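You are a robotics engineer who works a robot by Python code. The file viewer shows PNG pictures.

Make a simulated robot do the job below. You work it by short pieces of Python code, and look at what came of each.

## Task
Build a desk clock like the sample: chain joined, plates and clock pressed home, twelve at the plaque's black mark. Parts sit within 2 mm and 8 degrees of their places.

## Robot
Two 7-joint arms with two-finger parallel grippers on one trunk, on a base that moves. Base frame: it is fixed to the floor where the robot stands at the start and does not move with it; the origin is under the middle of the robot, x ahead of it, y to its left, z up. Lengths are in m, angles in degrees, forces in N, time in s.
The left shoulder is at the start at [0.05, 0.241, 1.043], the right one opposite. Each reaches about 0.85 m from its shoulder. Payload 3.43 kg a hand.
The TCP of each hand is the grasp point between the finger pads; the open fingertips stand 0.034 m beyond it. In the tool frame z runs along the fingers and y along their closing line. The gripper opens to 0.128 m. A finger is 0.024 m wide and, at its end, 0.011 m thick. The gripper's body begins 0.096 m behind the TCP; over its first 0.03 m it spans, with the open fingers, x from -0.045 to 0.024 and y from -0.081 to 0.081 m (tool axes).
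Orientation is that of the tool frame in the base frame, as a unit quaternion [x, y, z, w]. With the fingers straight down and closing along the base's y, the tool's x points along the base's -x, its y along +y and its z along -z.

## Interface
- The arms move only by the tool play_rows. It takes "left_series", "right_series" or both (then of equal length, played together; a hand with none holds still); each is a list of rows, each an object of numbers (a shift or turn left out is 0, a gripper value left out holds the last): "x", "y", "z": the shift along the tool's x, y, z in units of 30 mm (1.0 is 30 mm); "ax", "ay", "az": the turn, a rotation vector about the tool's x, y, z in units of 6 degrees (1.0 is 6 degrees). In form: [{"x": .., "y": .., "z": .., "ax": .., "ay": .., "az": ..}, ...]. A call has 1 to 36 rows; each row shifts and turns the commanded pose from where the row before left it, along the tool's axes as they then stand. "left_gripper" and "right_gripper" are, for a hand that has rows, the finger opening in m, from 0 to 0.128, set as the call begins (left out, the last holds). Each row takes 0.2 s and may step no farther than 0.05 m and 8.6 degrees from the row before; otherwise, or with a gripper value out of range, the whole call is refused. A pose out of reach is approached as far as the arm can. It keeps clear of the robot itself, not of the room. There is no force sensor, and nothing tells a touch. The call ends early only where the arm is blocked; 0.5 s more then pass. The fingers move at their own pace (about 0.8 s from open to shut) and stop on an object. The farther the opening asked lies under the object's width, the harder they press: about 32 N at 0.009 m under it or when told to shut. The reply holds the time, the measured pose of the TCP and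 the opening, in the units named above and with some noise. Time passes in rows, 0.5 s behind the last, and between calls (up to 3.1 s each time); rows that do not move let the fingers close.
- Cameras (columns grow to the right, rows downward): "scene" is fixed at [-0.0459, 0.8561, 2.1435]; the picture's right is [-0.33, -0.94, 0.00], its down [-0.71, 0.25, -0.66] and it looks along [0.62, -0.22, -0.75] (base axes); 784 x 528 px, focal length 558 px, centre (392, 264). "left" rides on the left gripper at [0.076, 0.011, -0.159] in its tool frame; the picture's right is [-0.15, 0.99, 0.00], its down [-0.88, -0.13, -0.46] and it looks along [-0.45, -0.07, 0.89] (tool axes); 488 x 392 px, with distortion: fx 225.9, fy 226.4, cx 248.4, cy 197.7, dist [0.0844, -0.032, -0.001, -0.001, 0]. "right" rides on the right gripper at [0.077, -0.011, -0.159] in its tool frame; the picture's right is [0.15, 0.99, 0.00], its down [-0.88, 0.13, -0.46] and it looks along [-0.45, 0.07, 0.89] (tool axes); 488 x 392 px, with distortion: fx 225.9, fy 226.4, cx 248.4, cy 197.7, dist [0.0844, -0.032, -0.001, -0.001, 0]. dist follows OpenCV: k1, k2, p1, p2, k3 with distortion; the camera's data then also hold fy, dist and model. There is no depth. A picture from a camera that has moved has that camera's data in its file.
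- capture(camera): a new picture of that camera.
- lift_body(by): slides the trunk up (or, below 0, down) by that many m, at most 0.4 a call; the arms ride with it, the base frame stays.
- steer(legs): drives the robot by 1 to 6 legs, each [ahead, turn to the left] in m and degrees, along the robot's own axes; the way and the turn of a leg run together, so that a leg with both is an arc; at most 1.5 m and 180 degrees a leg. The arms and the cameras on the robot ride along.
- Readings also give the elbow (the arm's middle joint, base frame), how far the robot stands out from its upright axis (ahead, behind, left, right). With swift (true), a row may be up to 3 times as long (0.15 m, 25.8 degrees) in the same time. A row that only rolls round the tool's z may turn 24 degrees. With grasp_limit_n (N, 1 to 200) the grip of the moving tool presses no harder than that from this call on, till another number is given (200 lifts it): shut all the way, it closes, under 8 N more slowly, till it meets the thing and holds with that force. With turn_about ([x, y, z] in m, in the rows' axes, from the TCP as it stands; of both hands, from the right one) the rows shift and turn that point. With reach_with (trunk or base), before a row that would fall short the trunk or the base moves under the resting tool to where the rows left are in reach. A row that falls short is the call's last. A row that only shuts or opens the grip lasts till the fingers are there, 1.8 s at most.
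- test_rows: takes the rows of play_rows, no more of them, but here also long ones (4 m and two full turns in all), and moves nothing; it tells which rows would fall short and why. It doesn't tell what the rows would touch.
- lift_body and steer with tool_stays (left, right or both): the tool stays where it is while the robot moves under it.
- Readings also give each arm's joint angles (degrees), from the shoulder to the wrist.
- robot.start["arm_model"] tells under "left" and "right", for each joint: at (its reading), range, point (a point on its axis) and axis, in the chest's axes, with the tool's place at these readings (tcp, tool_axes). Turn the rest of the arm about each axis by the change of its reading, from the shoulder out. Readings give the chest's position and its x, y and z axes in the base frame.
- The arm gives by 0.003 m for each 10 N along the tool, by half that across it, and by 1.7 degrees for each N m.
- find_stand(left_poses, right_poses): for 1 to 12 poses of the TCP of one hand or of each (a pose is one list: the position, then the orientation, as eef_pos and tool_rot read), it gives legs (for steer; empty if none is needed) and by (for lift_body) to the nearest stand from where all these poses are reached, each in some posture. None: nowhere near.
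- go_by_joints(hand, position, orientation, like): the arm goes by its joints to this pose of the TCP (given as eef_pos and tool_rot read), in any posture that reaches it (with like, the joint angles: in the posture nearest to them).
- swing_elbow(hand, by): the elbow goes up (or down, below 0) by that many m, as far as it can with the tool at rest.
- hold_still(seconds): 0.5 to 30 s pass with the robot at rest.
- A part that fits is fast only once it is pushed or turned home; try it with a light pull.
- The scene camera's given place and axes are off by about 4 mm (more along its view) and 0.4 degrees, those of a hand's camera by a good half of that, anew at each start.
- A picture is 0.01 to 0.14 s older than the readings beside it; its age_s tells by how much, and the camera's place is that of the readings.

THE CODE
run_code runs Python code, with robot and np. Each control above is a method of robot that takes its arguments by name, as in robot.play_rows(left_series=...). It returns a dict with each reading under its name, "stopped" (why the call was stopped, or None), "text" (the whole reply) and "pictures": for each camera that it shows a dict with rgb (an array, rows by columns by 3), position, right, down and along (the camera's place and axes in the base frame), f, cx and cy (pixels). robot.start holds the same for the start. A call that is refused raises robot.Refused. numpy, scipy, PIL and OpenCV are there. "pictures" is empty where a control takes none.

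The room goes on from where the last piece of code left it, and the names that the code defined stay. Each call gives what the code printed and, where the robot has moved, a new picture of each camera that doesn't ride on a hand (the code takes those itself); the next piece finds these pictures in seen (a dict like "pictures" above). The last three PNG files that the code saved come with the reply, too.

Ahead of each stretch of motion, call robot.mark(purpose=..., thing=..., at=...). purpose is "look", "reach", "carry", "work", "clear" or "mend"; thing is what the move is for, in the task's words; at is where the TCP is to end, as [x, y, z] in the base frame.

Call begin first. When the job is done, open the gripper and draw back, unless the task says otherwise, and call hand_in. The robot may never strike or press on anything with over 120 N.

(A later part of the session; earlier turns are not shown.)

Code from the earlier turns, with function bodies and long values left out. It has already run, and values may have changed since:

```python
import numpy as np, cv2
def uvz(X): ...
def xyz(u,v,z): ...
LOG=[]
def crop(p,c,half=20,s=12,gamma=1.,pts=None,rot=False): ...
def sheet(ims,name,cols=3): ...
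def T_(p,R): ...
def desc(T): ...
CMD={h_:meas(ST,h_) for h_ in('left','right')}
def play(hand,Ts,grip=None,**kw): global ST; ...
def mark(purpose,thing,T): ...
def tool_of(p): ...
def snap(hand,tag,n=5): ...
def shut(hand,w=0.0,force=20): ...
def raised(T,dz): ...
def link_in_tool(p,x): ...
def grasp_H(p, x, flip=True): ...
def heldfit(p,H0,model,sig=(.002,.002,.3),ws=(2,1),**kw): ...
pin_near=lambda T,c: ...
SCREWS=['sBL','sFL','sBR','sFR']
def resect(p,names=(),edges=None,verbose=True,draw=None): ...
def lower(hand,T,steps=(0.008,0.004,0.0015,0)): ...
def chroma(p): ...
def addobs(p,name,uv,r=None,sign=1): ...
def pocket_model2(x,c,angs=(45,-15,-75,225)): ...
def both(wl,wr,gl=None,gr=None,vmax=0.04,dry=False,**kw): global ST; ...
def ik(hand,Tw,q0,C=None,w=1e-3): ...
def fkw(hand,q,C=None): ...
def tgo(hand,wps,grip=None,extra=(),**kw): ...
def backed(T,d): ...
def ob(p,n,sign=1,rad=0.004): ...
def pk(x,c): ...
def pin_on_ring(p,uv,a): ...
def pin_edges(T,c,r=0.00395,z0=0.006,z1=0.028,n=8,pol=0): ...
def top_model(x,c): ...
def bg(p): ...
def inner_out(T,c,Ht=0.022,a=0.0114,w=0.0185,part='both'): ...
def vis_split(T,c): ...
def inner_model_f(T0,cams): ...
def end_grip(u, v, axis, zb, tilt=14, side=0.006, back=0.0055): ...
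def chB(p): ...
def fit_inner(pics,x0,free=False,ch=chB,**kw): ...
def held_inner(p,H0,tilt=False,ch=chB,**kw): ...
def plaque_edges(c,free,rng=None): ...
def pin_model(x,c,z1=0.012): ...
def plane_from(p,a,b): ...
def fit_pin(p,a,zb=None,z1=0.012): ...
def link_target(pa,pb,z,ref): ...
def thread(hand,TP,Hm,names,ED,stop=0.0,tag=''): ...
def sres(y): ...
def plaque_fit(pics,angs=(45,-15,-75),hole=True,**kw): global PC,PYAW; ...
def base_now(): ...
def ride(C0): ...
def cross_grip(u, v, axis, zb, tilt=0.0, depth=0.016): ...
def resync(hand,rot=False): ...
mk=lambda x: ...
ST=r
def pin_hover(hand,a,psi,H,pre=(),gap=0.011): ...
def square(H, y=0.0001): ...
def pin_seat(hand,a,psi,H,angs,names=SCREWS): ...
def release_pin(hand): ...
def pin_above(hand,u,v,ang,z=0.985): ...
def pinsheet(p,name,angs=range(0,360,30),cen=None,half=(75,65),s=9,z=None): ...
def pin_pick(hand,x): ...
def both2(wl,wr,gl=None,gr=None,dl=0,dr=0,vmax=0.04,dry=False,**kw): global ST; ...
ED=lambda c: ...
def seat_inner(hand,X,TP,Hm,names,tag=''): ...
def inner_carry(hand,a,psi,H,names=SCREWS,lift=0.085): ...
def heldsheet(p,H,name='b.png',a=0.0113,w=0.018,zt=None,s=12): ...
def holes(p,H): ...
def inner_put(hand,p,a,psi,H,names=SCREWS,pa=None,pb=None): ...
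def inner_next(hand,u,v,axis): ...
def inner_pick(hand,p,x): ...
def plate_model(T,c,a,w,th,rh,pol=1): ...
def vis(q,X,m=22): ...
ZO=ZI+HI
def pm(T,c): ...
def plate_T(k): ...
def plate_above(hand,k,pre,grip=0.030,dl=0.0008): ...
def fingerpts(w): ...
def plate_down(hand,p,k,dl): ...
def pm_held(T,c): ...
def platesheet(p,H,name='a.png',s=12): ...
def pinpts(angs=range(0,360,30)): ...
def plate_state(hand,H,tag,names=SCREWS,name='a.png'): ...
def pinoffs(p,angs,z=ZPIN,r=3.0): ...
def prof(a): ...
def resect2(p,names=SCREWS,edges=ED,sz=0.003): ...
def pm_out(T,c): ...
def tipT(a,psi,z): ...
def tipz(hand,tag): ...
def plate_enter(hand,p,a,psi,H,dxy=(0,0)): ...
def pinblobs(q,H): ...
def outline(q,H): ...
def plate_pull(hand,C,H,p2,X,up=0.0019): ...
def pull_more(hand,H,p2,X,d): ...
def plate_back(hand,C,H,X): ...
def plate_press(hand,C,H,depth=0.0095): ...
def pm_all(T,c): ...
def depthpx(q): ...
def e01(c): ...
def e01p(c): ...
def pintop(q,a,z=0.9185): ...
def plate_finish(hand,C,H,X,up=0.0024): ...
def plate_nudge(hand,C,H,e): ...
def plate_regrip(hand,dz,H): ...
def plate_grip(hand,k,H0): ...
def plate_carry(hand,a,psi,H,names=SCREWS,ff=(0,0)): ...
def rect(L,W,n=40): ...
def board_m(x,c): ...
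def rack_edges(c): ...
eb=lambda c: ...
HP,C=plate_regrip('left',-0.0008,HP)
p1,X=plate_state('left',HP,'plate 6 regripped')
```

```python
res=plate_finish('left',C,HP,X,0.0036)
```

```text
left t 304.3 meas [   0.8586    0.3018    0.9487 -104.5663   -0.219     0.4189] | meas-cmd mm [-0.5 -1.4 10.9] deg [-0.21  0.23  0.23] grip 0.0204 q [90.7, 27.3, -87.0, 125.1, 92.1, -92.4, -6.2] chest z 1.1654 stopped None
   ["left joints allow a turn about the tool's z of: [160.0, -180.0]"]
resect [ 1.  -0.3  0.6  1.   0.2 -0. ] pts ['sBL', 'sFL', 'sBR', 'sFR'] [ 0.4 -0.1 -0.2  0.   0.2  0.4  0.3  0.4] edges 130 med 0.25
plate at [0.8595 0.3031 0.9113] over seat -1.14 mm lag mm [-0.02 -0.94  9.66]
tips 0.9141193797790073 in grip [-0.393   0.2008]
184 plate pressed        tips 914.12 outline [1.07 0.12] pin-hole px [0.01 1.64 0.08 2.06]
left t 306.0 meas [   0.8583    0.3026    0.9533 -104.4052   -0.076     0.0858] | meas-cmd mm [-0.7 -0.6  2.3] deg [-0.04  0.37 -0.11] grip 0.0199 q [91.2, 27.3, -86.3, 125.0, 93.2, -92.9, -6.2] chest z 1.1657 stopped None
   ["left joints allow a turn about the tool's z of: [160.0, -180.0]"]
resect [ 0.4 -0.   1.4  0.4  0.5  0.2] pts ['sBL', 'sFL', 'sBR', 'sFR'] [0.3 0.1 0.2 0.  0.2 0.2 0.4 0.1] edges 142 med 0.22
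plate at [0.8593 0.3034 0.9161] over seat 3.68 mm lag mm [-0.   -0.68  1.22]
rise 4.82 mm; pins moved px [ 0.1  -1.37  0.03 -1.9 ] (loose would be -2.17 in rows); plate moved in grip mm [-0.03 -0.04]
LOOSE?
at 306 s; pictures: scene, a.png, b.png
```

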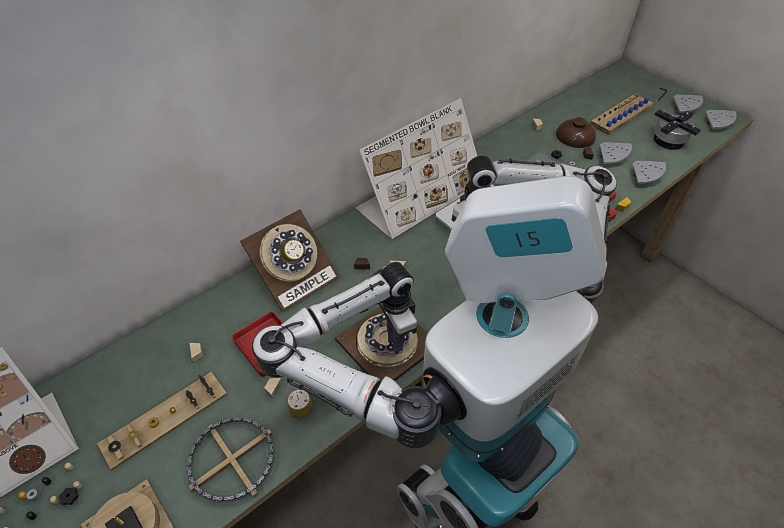

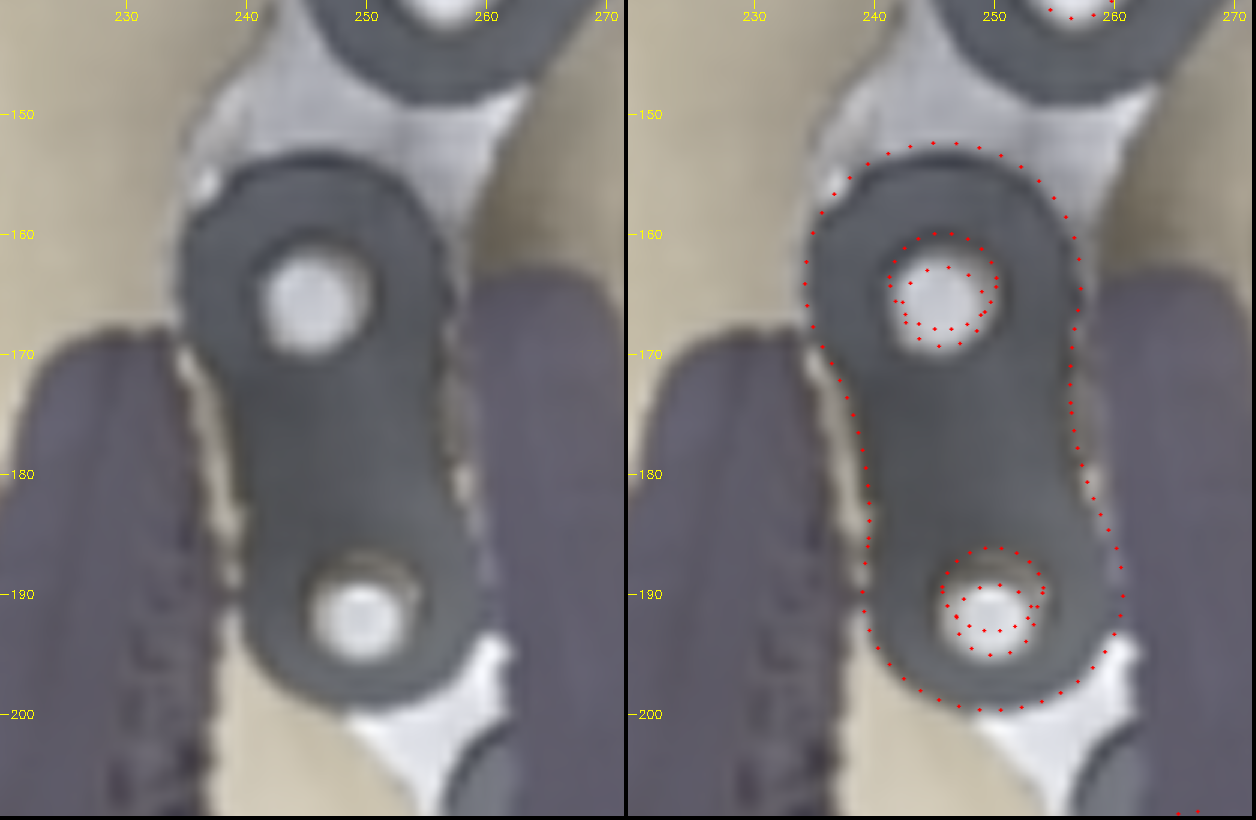

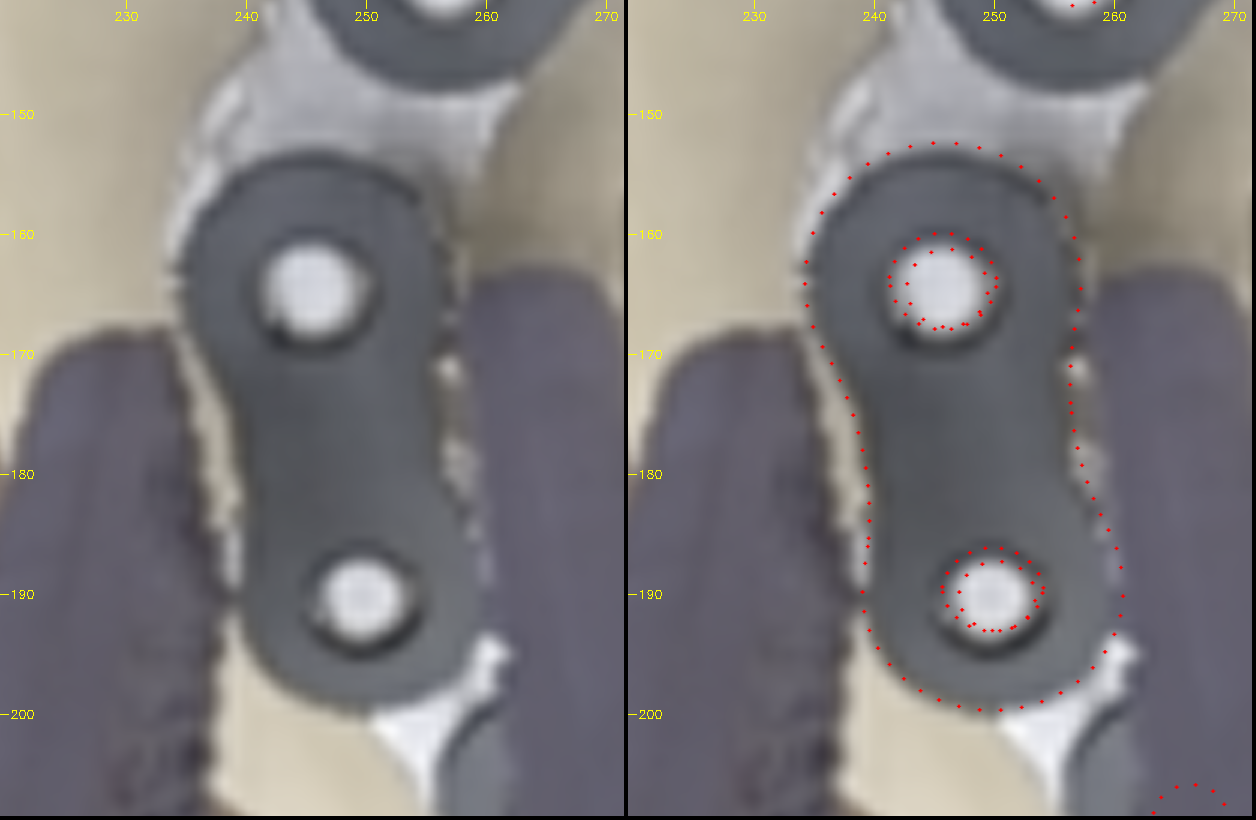

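```python
mark('mend','plate',raised(C,0.002))
play('left',[raised(C,d) for d in (0.010,0.020,0.020,0.013,0.0088,0.0068,0.005,0.003,0.0018)])
p1,X=plate_state('left',HP,'plate 6 entered again');depthpx(p1)
```

```text
left t 308.0 meas [   0.8581    0.3029    0.9537 -104.4052   -0.076     0.0858] | meas-cmd mm [-1.  -0.3  3.3] deg [-0.04  0.37 -0.11] grip 0.0199 q [91.7, 27.4, -87.6, 125.1, 93.0, -91.7, -6.2] chest z 1.1706 stopped None
   ["left joints allow a turn about the tool's z of: [160.0, -180.0]"]
resect [0.5 0.  1.1 0.4 0.2 0.1] pts ['sBL', 'sFL', 'sBR', 'sFR'] [0.3 0.1 0.1 0.1 0.2 0.4 0.4 0.2] edges 142 med 0.20
plate at [0.8592 0.3037 0.9166] over seat 4.17 mm lag mm [-0.12 -0.32  2.37]
186 plate 6 entered again tips 919.42 outline [ 0.88 -0.16] pin-hole px [-0.01  0.11  0.03 -0.05]
at 308 s; pictures: scene, a.png
```

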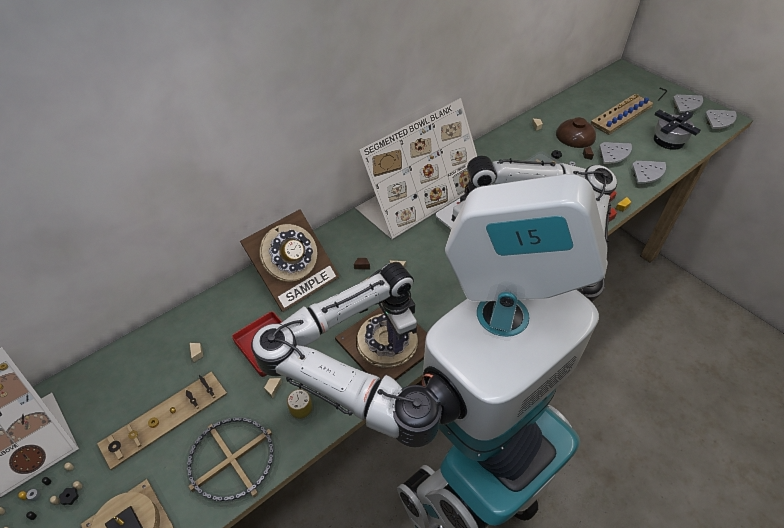

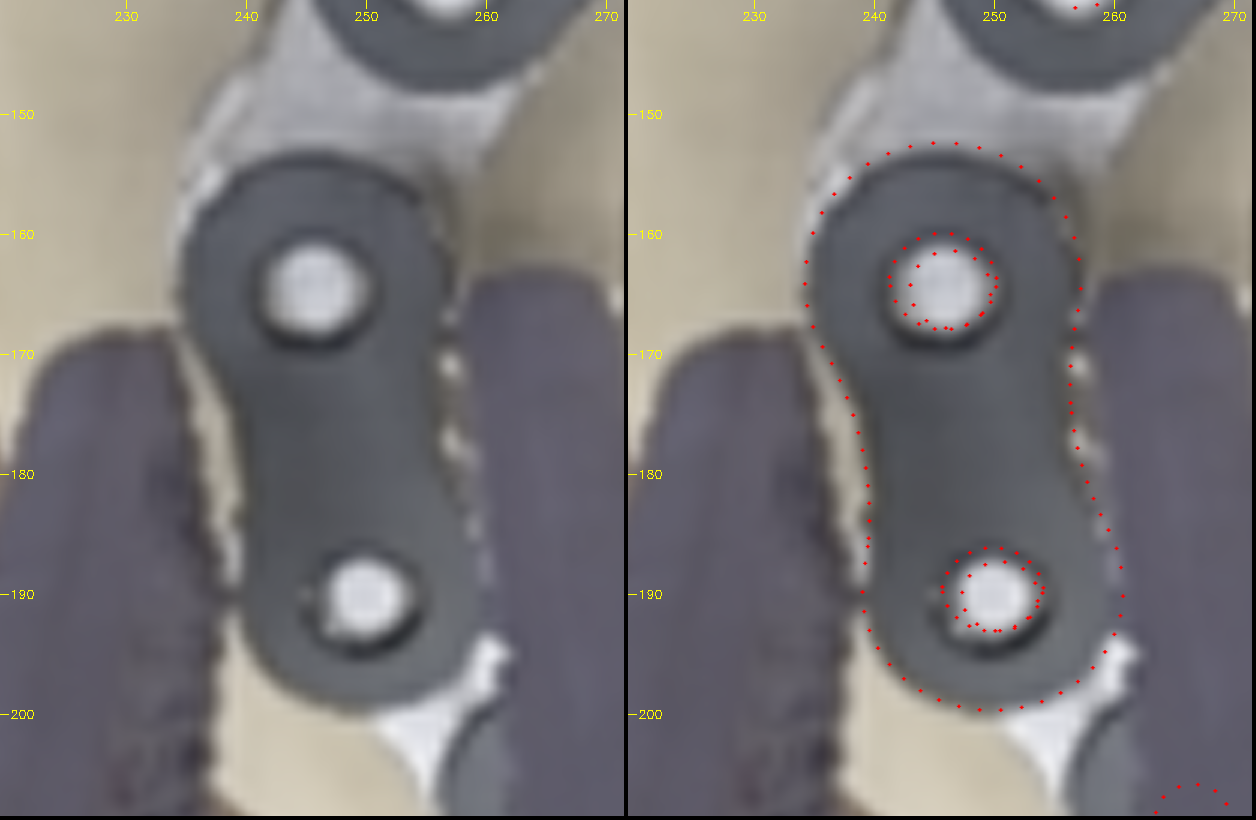

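```python
C=C.copy();C[:3,3]+=xyz(0.00025,-0.00035,0)
mark('mend','plate',raised(C,0.0012))
play('left',[raised(C,d) for d in (0.0040,0.0028,0.0012)])
p1,X=plate_state('left',HP,'plate 6 nudged');depthpx(p1)
```

```text
left t 309.5 meas [   0.859     0.3026    0.951  -104.4052   -0.076     0.0858] | meas-cmd mm [-0.3 -0.2  1.2] deg [-0.04  0.37 -0.11] grip 0.0199 q [91.4, 27.4, -87.8, 125.1, 92.5, -91.6, -6.2] chest z 1.1706 stopped None
   ["left joints allow a turn about the tool's z of: [160.0, -180.0]"]
resect [ 0.4 -1.  -0.5  0.7  0.1  0.1] pts ['sBL', 'sFL', 'sBR', 'sFR'] [ 0.4  0.  -0.   0.   0.1  0.3  0.3  0.3] edges 140 med 0.25
plate at [0.8593 0.3035 0.9136] over seat 1.24 mm lag mm [-0.37 -0.15  0.04]
187 plate 6 nudged       tips 916.50 outline [ 0.85 -0.14] pin-hole px [-0.14  0.94 -0.07  0.97]
at 310 s; pictures: scene, a.png
```

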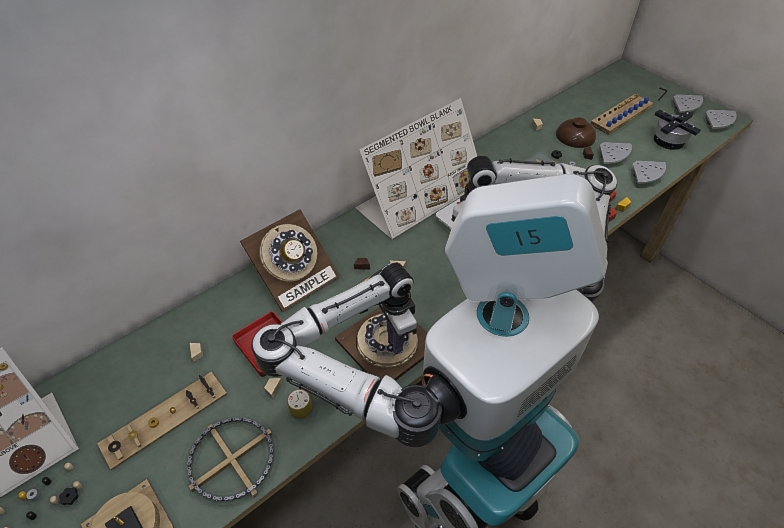

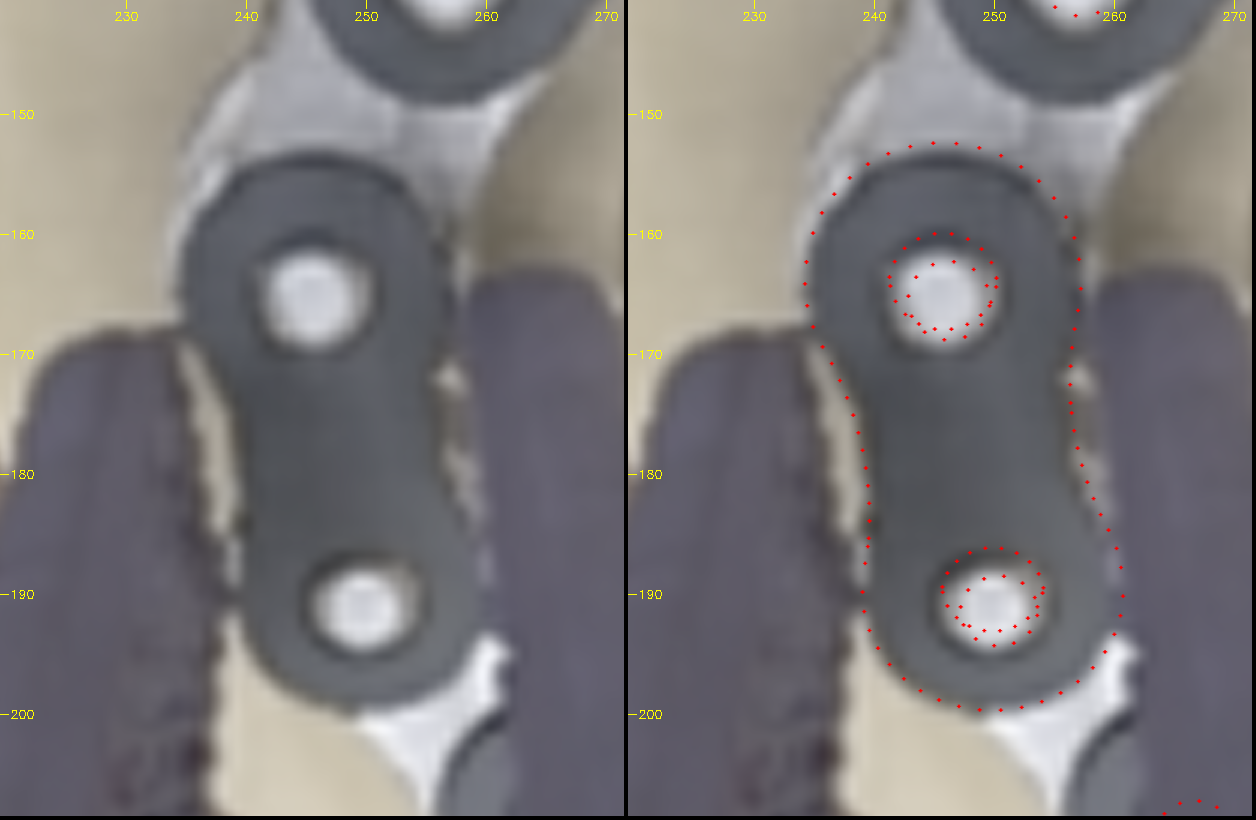

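```python
C1=CMD['left'].copy()
mark('mend','plate',raised(C1,0.0062))
play('left',[C1,C1,raised(C1,0.003),raised(C1,0.0062)],grip=0.026)
play('left',[CMD['left']],grip=0.0108)
q,z=tipz('left','straddle 6')
sheet([crop(q,(246,175),(30,38),10,.6)],'a.png',1)
```

```text
left t 311.1 meas [   0.8585    0.3023    0.9569 -104.4052   -0.076     0.0858] | meas-cmd mm [-0.9 -0.5  0.9] deg [-0.04  0.37 -0.11] grip 0.0259 q [92.0, 27.4, -87.2, 125.1, 93.5, -92.1, -6.2] chest z 1.1706 stopped None
   ["left joints allow a turn about the tool's z of: [160.0, -180.0]"]
left t 311.9 meas [   0.8586    0.3024    0.957  -104.4052   -0.076     0.0858] | meas-cmd mm [-0.8 -0.5  1. ] deg [-0.04  0.37 -0.11] grip 0.0112 q [92.0, 27.4, -87.1, 125.1, 93.5, -92.1, -6.2] chest z 1.1706 stopped None
   ["left joints allow a turn about the tool's z of: [160.0, -180.0]"]
straddle 6 tips at 922.70 mm, lag 0.0 mm [0.8591 0.3031]
at 312 s; pictures: scene, a.png
```

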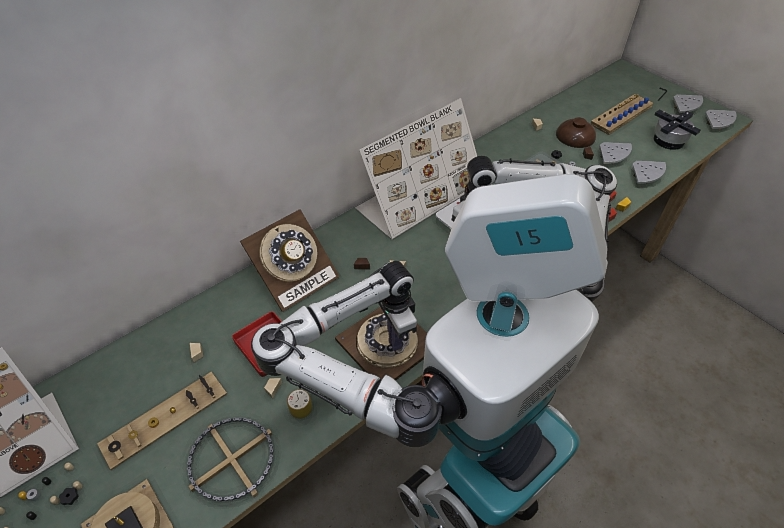

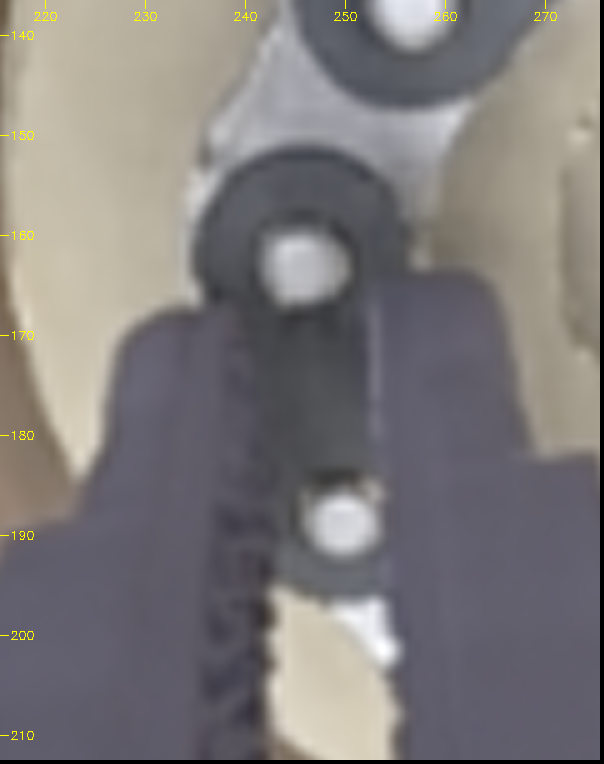

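```python
C2=CMD['left'].copy()
mark('work','plate',raised(C2,-0.005))
play('left',[raised(C2,d) for d in (-0.003,-0.006,-0.010,-0.014,-0.018,-0.0205)])
q2,z=tipz('left','straddle 6 pressed')
sheet([crop(q,(246,175),(30,38),10,.6),crop(q2,(246,175),(30,38),10,.6)],'a.png',2)
```

```text
left t 313.4 meas [   0.8584    0.3024    0.9526 -104.4908   -0.0568    0.4092] | meas-cmd mm [-0.9 -0.4 17.1] deg [-0.13  0.39  0.22] grip 0.0112 q [91.2, 27.3, -87.7, 125.0, 92.2, -91.8, -6.3] chest z 1.1695 stopped None
   ["left joints allow a turn about the tool's z of: [160.0, -170.0]"]
straddle 6 pressed tips at 917.57 mm, lag 15.4 mm [0.8589 0.303 ]
at 313 s; pictures: scene, a.png
```

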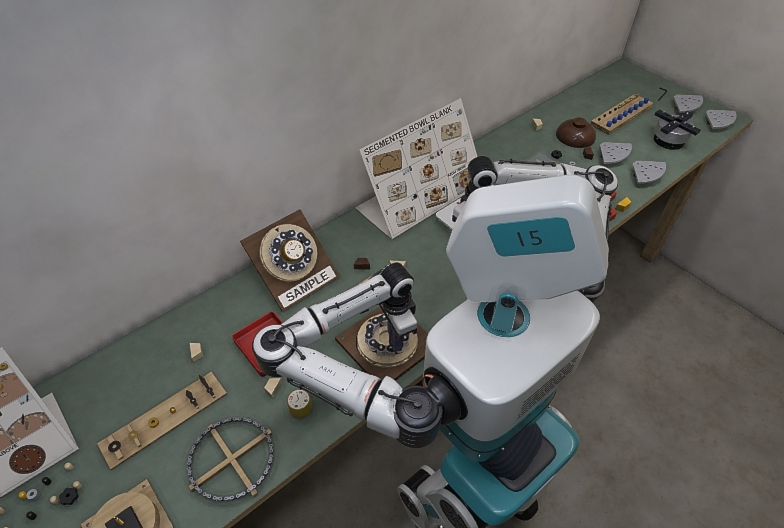

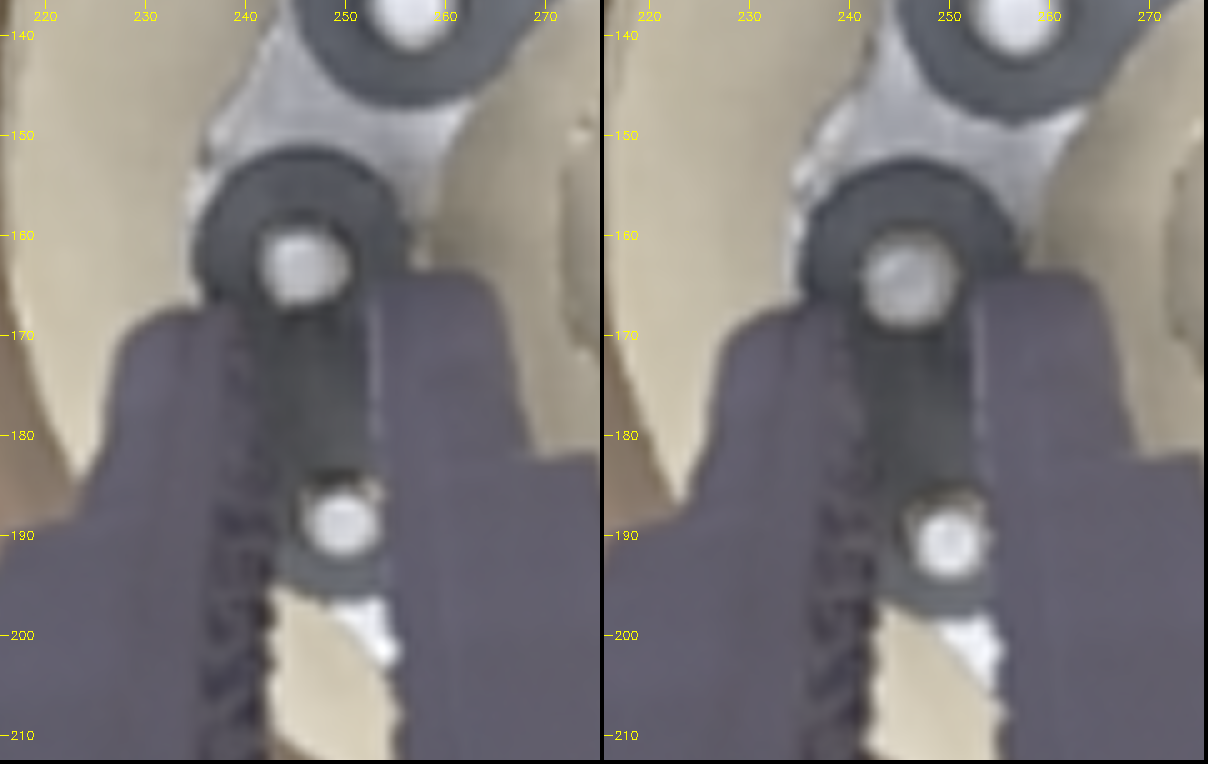

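```python
mark('reach','plate',raised(C2,-0.0078))
play('left',[raised(C2,d) for d in (-0.013,-0.006,-0.002)])
play('left',[raised(C2,d) for d in (-0.002,-0.002,-0.005,-0.0078)],grip=0.027)
q3,z=tipz('left','around 6');depthpx(q3)
shut('left',0,30)
p2=snap('left','gripped 6',8);resect(p2,SCREWS,ED);depthpx(p2);print(ST['left_grip_width'])
sheet([crop(q3,(246,175),(26,34),12,.6),crop(p2,(246,175),(26,34),12,.6)],'a.png',2)
```

```text
left t 314.5 meas [   0.8596    0.3025    0.955  -104.3292   -0.0759    0.0858] | meas-cmd mm [ 0.3 -0.3  1. ] deg [ 0.03  0.37 -0.11] grip 0.0112 q [91.5, 27.3, -87.2, 124.9, 93.0, -92.1, -6.2] chest z 1.1694 stopped None
   ["left joints allow a turn about the tool's z of: [160.0, -180.0]"]
left t 316.0 meas [   0.8604    0.3021    0.9497 -104.3292   -0.0759    0.0858] | meas-cmd mm [ 1.1 -0.8  1.5] deg [ 0.03  0.37 -0.11] grip 0.0268 q [91.0, 27.3, -87.7, 124.9, 92.2, -91.8, -6.2] chest z 1.1696 stopped None
   ["left joints allow a turn about the tool's z of: [160.0, -180.0]"]
around 6 tips at 915.19 mm, lag 0.3 mm [0.86   0.3025]
190 around 6             tips 915.19 outline [0.9  0.03] pin-hole px [-0.65  1.39 -0.49  1.66]
left t 316.6 meas [   0.8602    0.3022    0.9498 -104.491     0.0096    0.1617] | meas-cmd mm [ 0.9 -0.7  1.6] deg [-0.13  0.45 -0.03] grip 0.02 q [91.0, 27.3, -87.7, 125.0, 92.2, -91.8, -6.2] chest z 1.1696 stopped None
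   ["left joints allow a turn about the tool's z of: [160.0, -180.0]"]
resect [ 0.6 -0.5  1.4  3.   0.6  0.3] pts ['sBL', 'sFL', 'sBR', 'sFR'] [ 0.4 -0.4 -0.4 -0.2  0.3  0.5  0.   0.3] edges 120 med 0.27
191 gripped 6            tips 915.11 outline [ 0.91 -0.35] pin-hole px [-0.47  1.44 -0.33  1.66]
0.02
at 317 s; pictures: scene, a.png
```

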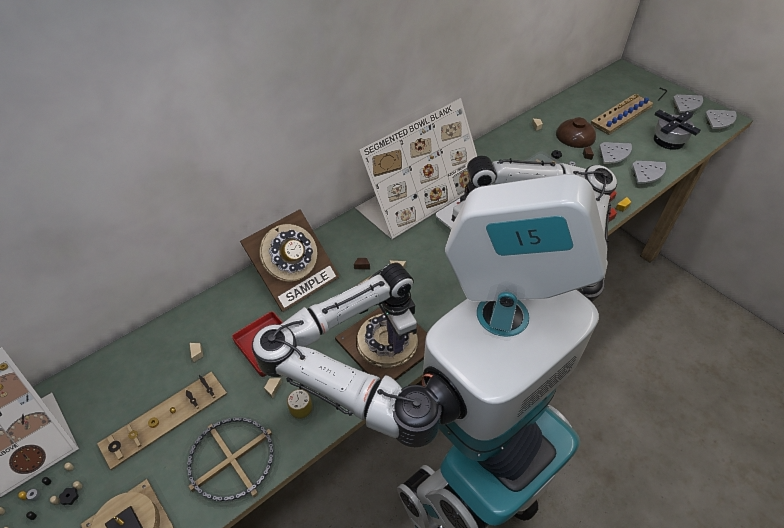

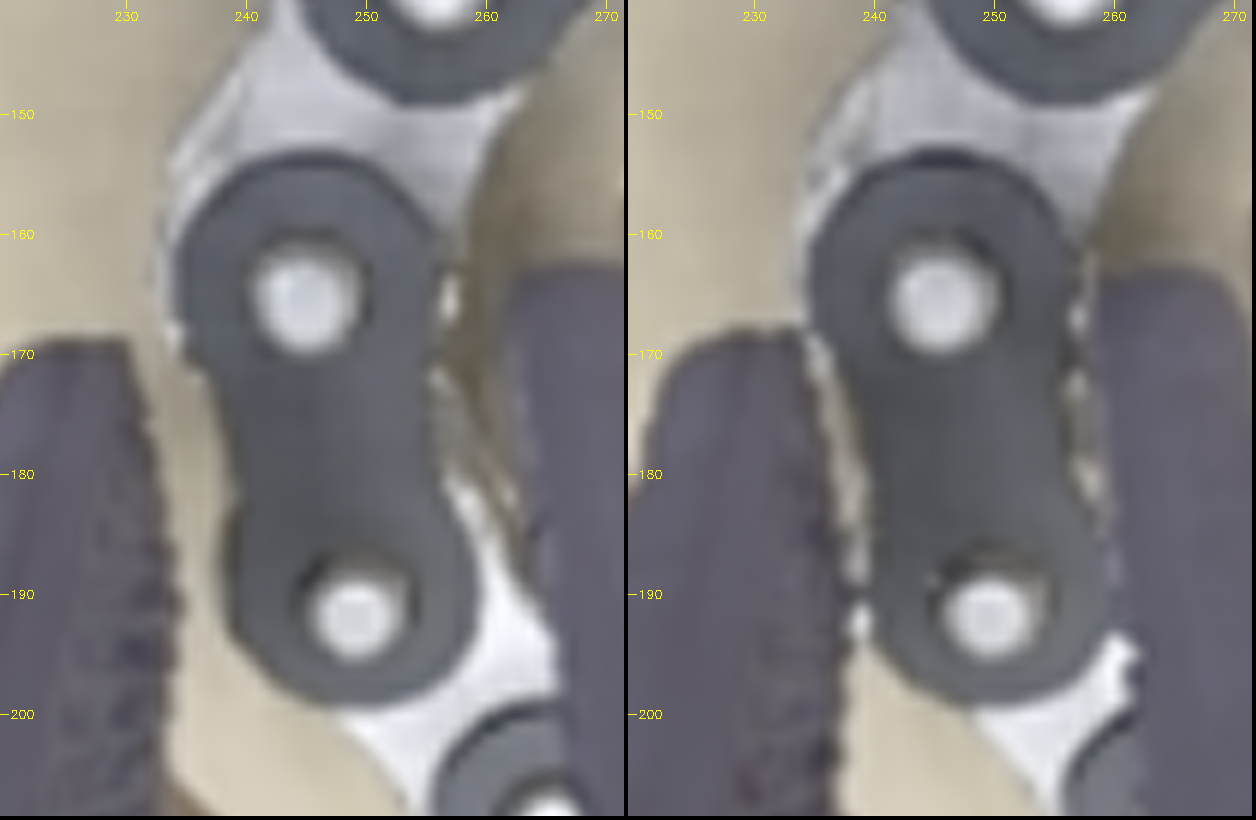

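```python
HP=T_([0,0,uvz(tool_of(p2)[:3,3])[2]-ZO],np.diag([1.,-1,-1]));HP=heldfit(p2,HP,pm_out,sig=(.002,.002,.01),minc=3);print(HP[:3,3])
X=uvz((tool_of(p2)@HP)[:3,3]);C3=CMD['left'].copy()
mark('work','plate',raised(C3,0.003))
play('left',[raised(C3,d) for d in (0.0015,0.003)])
p3,X3,rise,d,o=pull_more('left',HP,p2,X,0.0011);depthpx(p3)
```

```text
fit [ 0.0003  0.     -0.0002] sd [0.0001 0.0001 0.01  ] n 26 med px 0.09
[ 0.0003 -0.      0.0367]
left t 317.3 meas [   0.8576    0.303     0.951  -104.4052    0.0097    0.1618] | meas-cmd mm [-1.7  0.1 -0.2] deg [-0.04  0.45 -0.03] grip 0.02 q [91.1, 27.3, -87.5, 125.0, 92.4, -91.9, -6.2] chest z 1.1695 stopped None
   ["left joints allow a turn about the tool's z of: [160.0, -180.0]"]
left t 317.9 meas [   0.8585    0.3016    0.9529 -104.4052    0.0097    0.1618] | meas-cmd mm [-0.9 -1.3  0.6] deg [-0.04  0.45 -0.03] grip 0.02 q [91.3, 27.3, -87.3, 125.0, 92.7, -92.0, -6.2] chest z 1.1696 stopped None
   ["left joints allow a turn about the tool's z of: [160.0, -180.0]"]
resect [1.2 0.1 0.3 0.3 0.4 0.5] pts ['sBL', 'sFL', 'sBR', 'sFR'] [ 0.5  0.1  0.  -0.1  0.2  0.5  0.2  0.2] edges 138 med 0.25
plate at [0.8597 0.3029 0.916 ] over seat 3.61 mm lag mm [ 0.1  -0.68 -0.24]
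rise 3.61 mm; pins moved px [-0.24 -1.35 -0.42 -1.69] (loose would be -1.62 in rows); plate moved in grip mm [ 0.04 -0.05]
192 plate pulled         tips 918.72 outline [ 0.97 -0.36] pin-hole px [-0.7   0.15 -0.74  0.02]
at 318 s; pictures: scene, b.png
```

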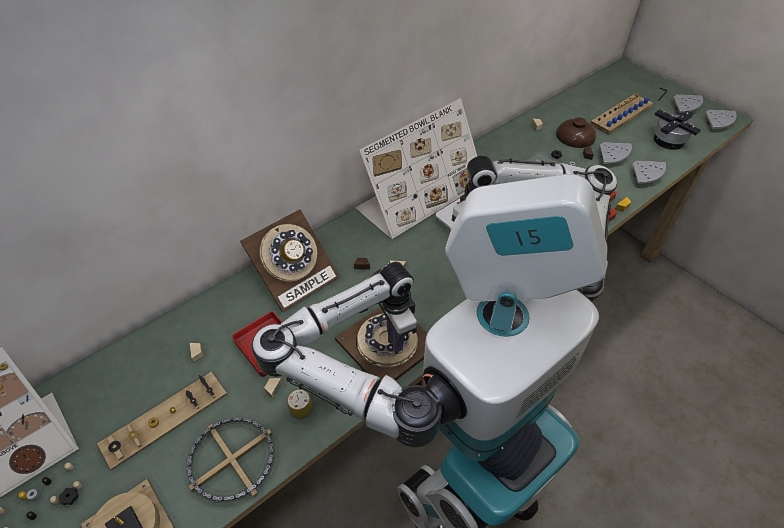

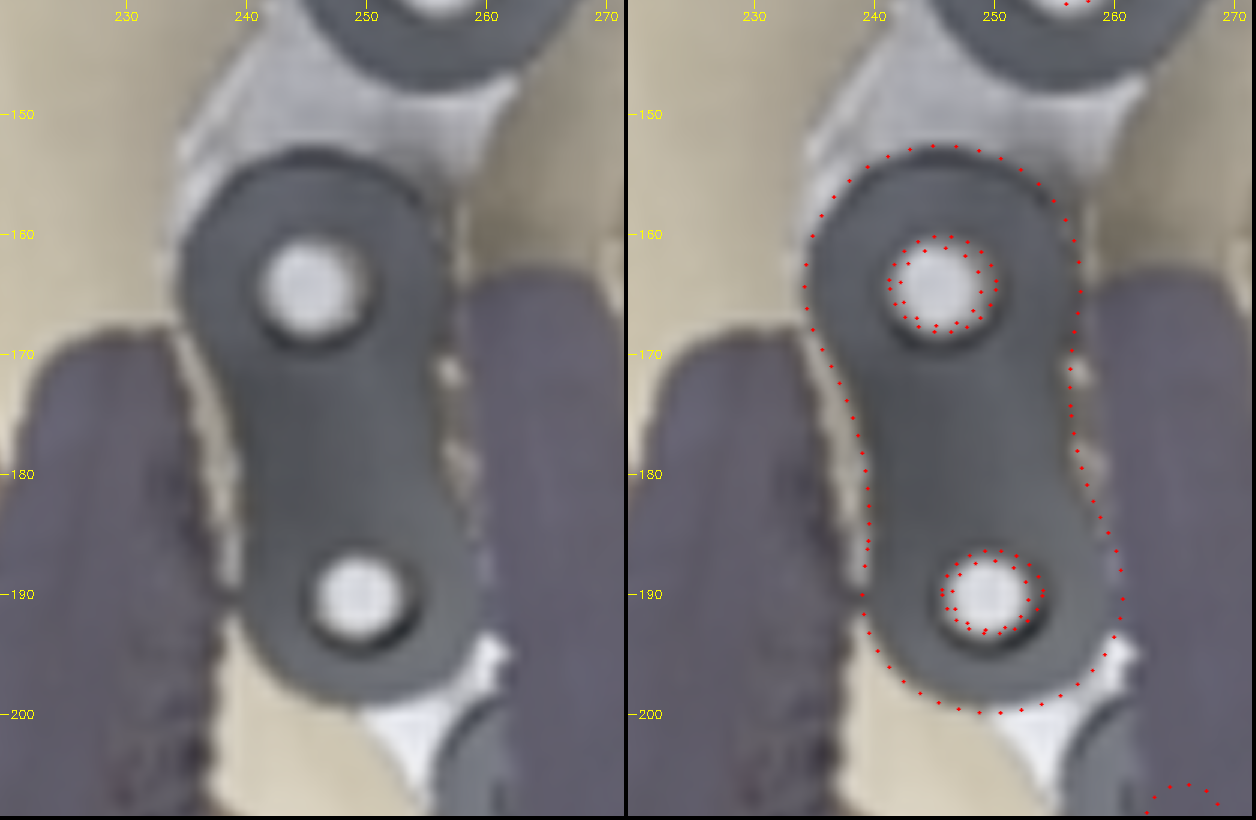

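```python
for q in LOG[100:]:
    try:
        z=uvz(tool_of(q)[:3,3]);c=uvz(q['cmd'][:3,3])
        m=q.get('meas')
        print(q['id'],q['hand'][0],'%-24s'%q['tag'],'tips %.2f'%((z[2]-.034)*1000),'cmd %.2f'%((c[2]-.034)*1000),'act-cmd',np.round((z-c)*1000,2), 'psi %.0f'%desc(q['cmd'])[3])
    except Exception as e: print(q['id'],q['tag'],'ERR',e)
print(LOG[-1].keys())
```

```text
4  -0.71  8.72] psi 16
106 r plate pulled             tips 916.65 cmd 916.51 act-cmd [-0.35 -0.28  0.14] psi 16
107 r plate let go             tips 915.26 cmd 914.66 act-cmd [ 0.21 -0.26  0.6 ] psi 16
108 r plate let go b           tips 915.26 cmd 914.66 act-cmd [ 0.21 -0.26  0.6 ] psi 16
109 r straddle                 tips 920.10 cmd 919.50 act-cmd [ 0.26 -0.35  0.6 ] psi 16
110 r press 3                  tips 917.57 cmd 913.50 act-cmd [ 0.03 -0.23  4.07] psi 16
111 r press 8                  tips 917.50 cmd 908.50 act-cmd [-0.03 -0.12  9.  ] psi 16
112 r press 12                 tips 917.50 cmd 904.50 act-cmd [-0.13 -0.03 13.  ] psi 16
113 r press 16                 tips 917.48 cmd 900.50 act-cmd [-0.14  0.05 16.98] psi 16
114 r before grip              tips 914.57 cmd 914.00 act-cmd [ 0.07 -0.24  0.57] psi 16
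115 r gripped                  tips 914.68 cmd 914.00 act-cmd [ 0.03 -0.2   0.68] psi 16
116 r pulled                   tips 915.92 cmd 916.00 act-cmd [ 0.07 -0.32 -0.08] psi 16
117 r plate -75 done           tips 913.43 cmd 913.40 act-cmd [-0.27  0.04  0.03] psi 16
118 r over plate 4             tips 890.29 cmd 889.50 act-cmd [-0.14  0.19  0.79] psi 0
119 r around plate 4           tips 875.41 cmd 874.41 act-cmd [-0.92  0.26  0.99] psi 0
120 r gripped plate            tips 875.47 cmd 874.41 act-cmd [ 0.23 -1.1   1.05] psi 0
121 r lifted plate             tips 894.05 cmd 892.41 act-cmd [-1.34 -0.67  1.64] psi 0
122 r hover plate -15          tips 923.20 cmd 923.11 act-cmd [-0.31 -0.63  0.1 ] psi 76
123 r plate on pins -15        tips 916.46 cmd 916.41 act-cmd [ 0.01 -0.79  0.05] psi 76
124 r plate pressed            tips 914.17 cmd 903.91 act-cmd [-0.1  -0.97 10.25] psi 76
125 r plate pulled             tips 914.39 cmd 915.97 act-cmd [ 0.1  -1.05 -1.58] psi 76
126 r plate pulled             tips 916.20 cmd 917.37 act-cmd [-0.03 -1.18 -1.17] psi 76
127 r plate set back           tips 914.29 cmd 912.97 act-cmd [ 0.2  -1.02  1.32] psi 76
128 r plate done               tips 913.35 cmd 912.97 act-cmd [ 0.19 -1.18  0.38] psi 76
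129 r over plate 3             tips 889.73 cmd 889.50 act-cmd [-0.63 -0.36  0.23] psi -0
130 r around plate 3           tips 875.25 cmd 875.07 act-cmd [-0.52 -0.67  0.18] psi -0
131 r gripped plate            tips 875.39 cmd 875.07 act-cmd [-0.17 -1.38  0.32] psi -0
132 r hover plate -135         tips 924.37 cmd 922.95 act-cmd [-0.47  0.01  1.42] psi -44
133 r plate on pins -135       tips 915.52 cmd 914.93 act-cmd [0.   0.12 0.59] psi -44
134 r plate pressed            tips 914.05 cmd 902.43 act-cmd [-0.12 -0.01 11.62] psi -44
135 r plate pulled             tips 915.91 cmd 915.43 act-cmd [-0.32  0.04  0.47] psi -44
136 r plate re-entered         tips 914.78 cmd 914.13 act-cmd [-0.16 -0.08  0.64] psi -44
137 r regripped                tips 914.78 cmd 914.13 act-cmd [-0.22 -0.14  0.65] psi -44
138 r plate pressed            tips 914.08 cmd 901.70 act-cmd [ 0.02 -0.08 12.37] psi -44
139 r plate pulled             tips 915.64 cmd 915.26 act-cmd [-0.24  0.02  0.38] psi -44
140 r regripped                tips 916.03 cmd 915.96 act-cmd [-0.18 -0.    0.08] psi -44
141 r plate pressed            tips 914.49 cmd 903.52 act-cmd [-0.31  0.13 10.96] psi -44
142 r plate pulled             tips 917.48 cmd 916.61 act-cmd [-0.13  0.1   0.87] psi -44
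143 r plate set back           tips 914.59 cmd 913.31 act-cmd [-0.14  0.03  1.28] psi -44
144 r plate done               tips 913.78 cmd 913.31 act-cmd [-0.1   0.05  0.47] psi -44
145 r over plate 2             tips 891.07 cmd 890.10 act-cmd [-0.74  0.47  0.97] psi -0
146 r around plate 2           tips 876.03 cmd 875.13 act-cmd [-0.52 -0.19  0.9 ] psi -0
147 r gripped plate            tips 875.57 cmd 875.43 act-cmd [-0.15 -0.12  0.14] psi -0
148 r hover plate 45           tips 923.33 cmd 923.60 act-cmd [-0.37 -1.04 -0.27] psi -44
149 r plate on pins 45         tips 919.39 cmd 917.27 act-cmd [ 0.23 -0.36  2.12] psi -44
150 r plate nudged             tips 919.13 cmd 917.27 act-cmd [ 0.01 -0.44  1.87] psi -44
151 r plate pushed on          tips 916.65 cmd 915.27 act-cmd [-0.09 -0.59  1.38] psi -44
152 r plate pressed            tips 914.07 cmd 903.47 act-cmd [-0.4  -0.42 10.6 ] psi -44
153 r plate pulled             tips 917.02 cmd 916.74 act-cmd [-0.05 -1.05  0.28] psi -44
154 r regripped                tips 915.77 cmd 915.64 act-cmd [-0.08 -0.78  0.14] psi -44
155 r plate pressed            tips 914.26 cmd 903.74 act-cmd [-0.   -1.12 10.52] psi -44
156 r plate pulled             tips 916.94 cmd 916.33 act-cmd [-0.14 -0.92  0.62] psi -44
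157 r plate set back           tips 915.17 cmd 913.43 act-cmd [ 0.18 -0.58  1.74] psi -44
158 r plate set back           tips 914.93 cmd 911.93 act-cmd [ 0.24 -0.63  3.  ] psi -44
159 r plate done               tips 914.95 cmd 913.93 act-cmd [ 0.18 -0.59  1.02] psi -44
160 l over plate 1             tips 889.39 cmd 889.10 act-cmd [-1.4  -0.73  0.29] psi -4
161 l around plate 1           tips 877.56 cmd 877.21 act-cmd [-1.11 -0.78  0.36] psi -5
162 l gripped plate            tips 876.90 cmd 877.21 act-cmd [-0.6  -0.87 -0.3 ] psi -5
163 l lifted plate             tips 895.98 cmd 895.21 act-cmd [-0.58 -0.94  0.78] psi -5
164 l hover plate 105          tips 924.55 cmd 925.26 act-cmd [-1.01 -0.17 -0.71] psi 16
165 l plate on pins 105        tips 919.54 cmd 919.37 act-cmd [-0.24 -0.13  0.17] psi 15
166 l plate pressed            tips 914.95 cmd 905.57 act-cmd [-0.8  -0.56  9.38] psi 15
167 l plate pulled             tips 916.87 cmd 917.66 act-cmd [-0.77 -0.15 -0.79] psi 15
168 l plate set back           tips 915.04 cmd 914.56 act-cmd [-0.73 -0.06  0.48] psi 15
169 l plate done               tips 915.13 cmd 914.56 act-cmd [-0.74 -0.08  0.57] psi 15
170 l over plate 0             tips 889.13 cmd 889.50 act-cmd [-0.61  0.03 -0.37] psi -0
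171 l around plate 0           tips 877.40 cmd 877.57 act-cmd [-0.57 -0.59 -0.18] psi -0
172 l gripped plate            tips 876.92 cmd 877.57 act-cmd [ 1.32 -1.38 -0.66] psi -0
173 l hover plate 165          tips 925.78 cmd 925.10 act-cmd [0.1  0.37 0.68] psi -104
174 l hover again              tips 925.78 cmd 925.10 act-cmd [0.09 0.37 0.68] psi -104
175 l plate on pins 165        tips 917.85 cmd 918.32 act-cmd [ 0.46  0.04 -0.47] psi -104
176 l plate pressed            tips 914.35 cmd 904.52 act-cmd [ 0.22 -0.21  9.83] psi -104
177 l plate pulled             tips 915.35 cmd 915.67 act-cmd [ 0.28  0.04 -0.32] psi -104
178 l plate pulled             tips 917.15 cmd 916.67 act-cmd [0.35 0.14 0.48] psi -104
179 l plate re-entered         tips 919.28 cmd 916.87 act-cmd [ 0.27 -0.4   2.41] psi -104
180 l plate 6 before nudge     tips 919.27 cmd 916.87 act-cmd [ 0.26 -0.37  2.4 ] psi -104
181 l plate 6 nudged           tips 917.22 cmd 916.72 act-cmd [-0.05 -0.21  0.5 ] psi -104
182 l regripped                tips 916.76 cmd 915.92 act-cmd [-0.03 -0.3   0.84] psi -104
183 l plate 6 regripped        tips 916.76 cmd 915.92 act-cmd [-0.03 -0.29  0.84] psi -104
184 l plate pressed            tips 914.12 cmd 903.78 act-cmd [ 0.07 -0.57 10.34] psi -104
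185 l plate pulled             tips 918.94 cmd 917.04 act-cmd [ 0.09 -0.31  1.9 ] psi -104
186 l plate 6 entered again    tips 919.42 cmd 916.38 act-cmd [-0.03  0.05  3.05] psi -104
187 l plate 6 nudged           tips 916.50 cmd 915.78 act-cmd [-0.28  0.22  0.72] psi -104
188 l straddle 6               tips 922.70 cmd 921.98 act-cmd [-0.23  0.21  0.72] psi -104
189 l straddle 6 pressed       tips 917.57 cmd 901.48 act-cmd [-0.45  0.12 16.09] psi -104
190 l around 6                 tips 915.19 cmd 914.18 act-cmd [ 0.67 -0.38  1.01] psi -104
191 l gripped 6                tips 915.11 cmd 914.18 act-cmd [ 0.74 -0.6   0.93] psi -104
192 l plate pulled             tips 918.72 cmd 918.28 act-cmd [ 0.19 -0.31  0.44] psi -104
dict_keys(['position', 'right', 'down', 'along', 'f', 'cx', 'cy', 'fy', 'dist', 'model', 'age_s', 'rgb', 'sd', 'hand', 'tcp', 'quat', 'grip', 'q', 'tag', 'cmd', 'id', 'tool0', 'mask'])
at 318 s; pictures: none, as the robot has not moved
```

```python
ims=[crop(LOG[i],(247,178),(14,22),14,.6) for i in [176,177,178,190,191,192]]
sheet(ims,'a.png',3)
def ringshift(i,j):
    a,b=LOG[i],LOG[j];out=[]
    for ang in range(0,360,30):
        try:
            A=pintop(a,ang);B=pintop(b,ang)
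            if A is None or B is None: continue
            out.append((ang,np.round((np.array(B)-np.array(A))*1000,2)))
        except Exception as e: pass
    print(i,j);
    for o in out: print('   ',o)
ringshift(176,177);ringshift(166,167)
```

```text
176 177
    (0, array([ 20.,   0., -70.]))
    (30, array([-40., 130.,  30.]))
    (60, array([ 50.,  30., -40.]))
    (90, array([120.,  80.,   0.]))
    (120, array([ 60., -20., -40.]))
    (150, array([-150.,  -20.,   40.]))
    (180, array([-330., -240.,   20.]))
    (210, array([0., 0., 0.]))
    (240, array([0., 0., 0.]))
    (270, array([ 10., -30., -70.]))
    (300, array([230., 100.,  60.]))
    (330, array([ 60., 100.,  30.]))
166 167
    (0, array([0., 0., 0.]))
    (30, array([0., 0., 0.]))
    (60, array([ 870., -190., -100.]))
    (90, array([780., 490.,  30.]))
    (120, array([460., 520., -10.]))
    (150, array([ -70., -100.,  -10.]))
    (180, array([ -30., -100.,   60.]))
    (210, array([ 50., -80., -80.]))
    (240, array([-100., -140.,  -30.]))
    (270, array([  50., -130.,  -10.]))
    (300, array([-60.,  40., 160.]))
    (330, array([-80., -50., -10.]))
at 318 s; pictures: a.png
```

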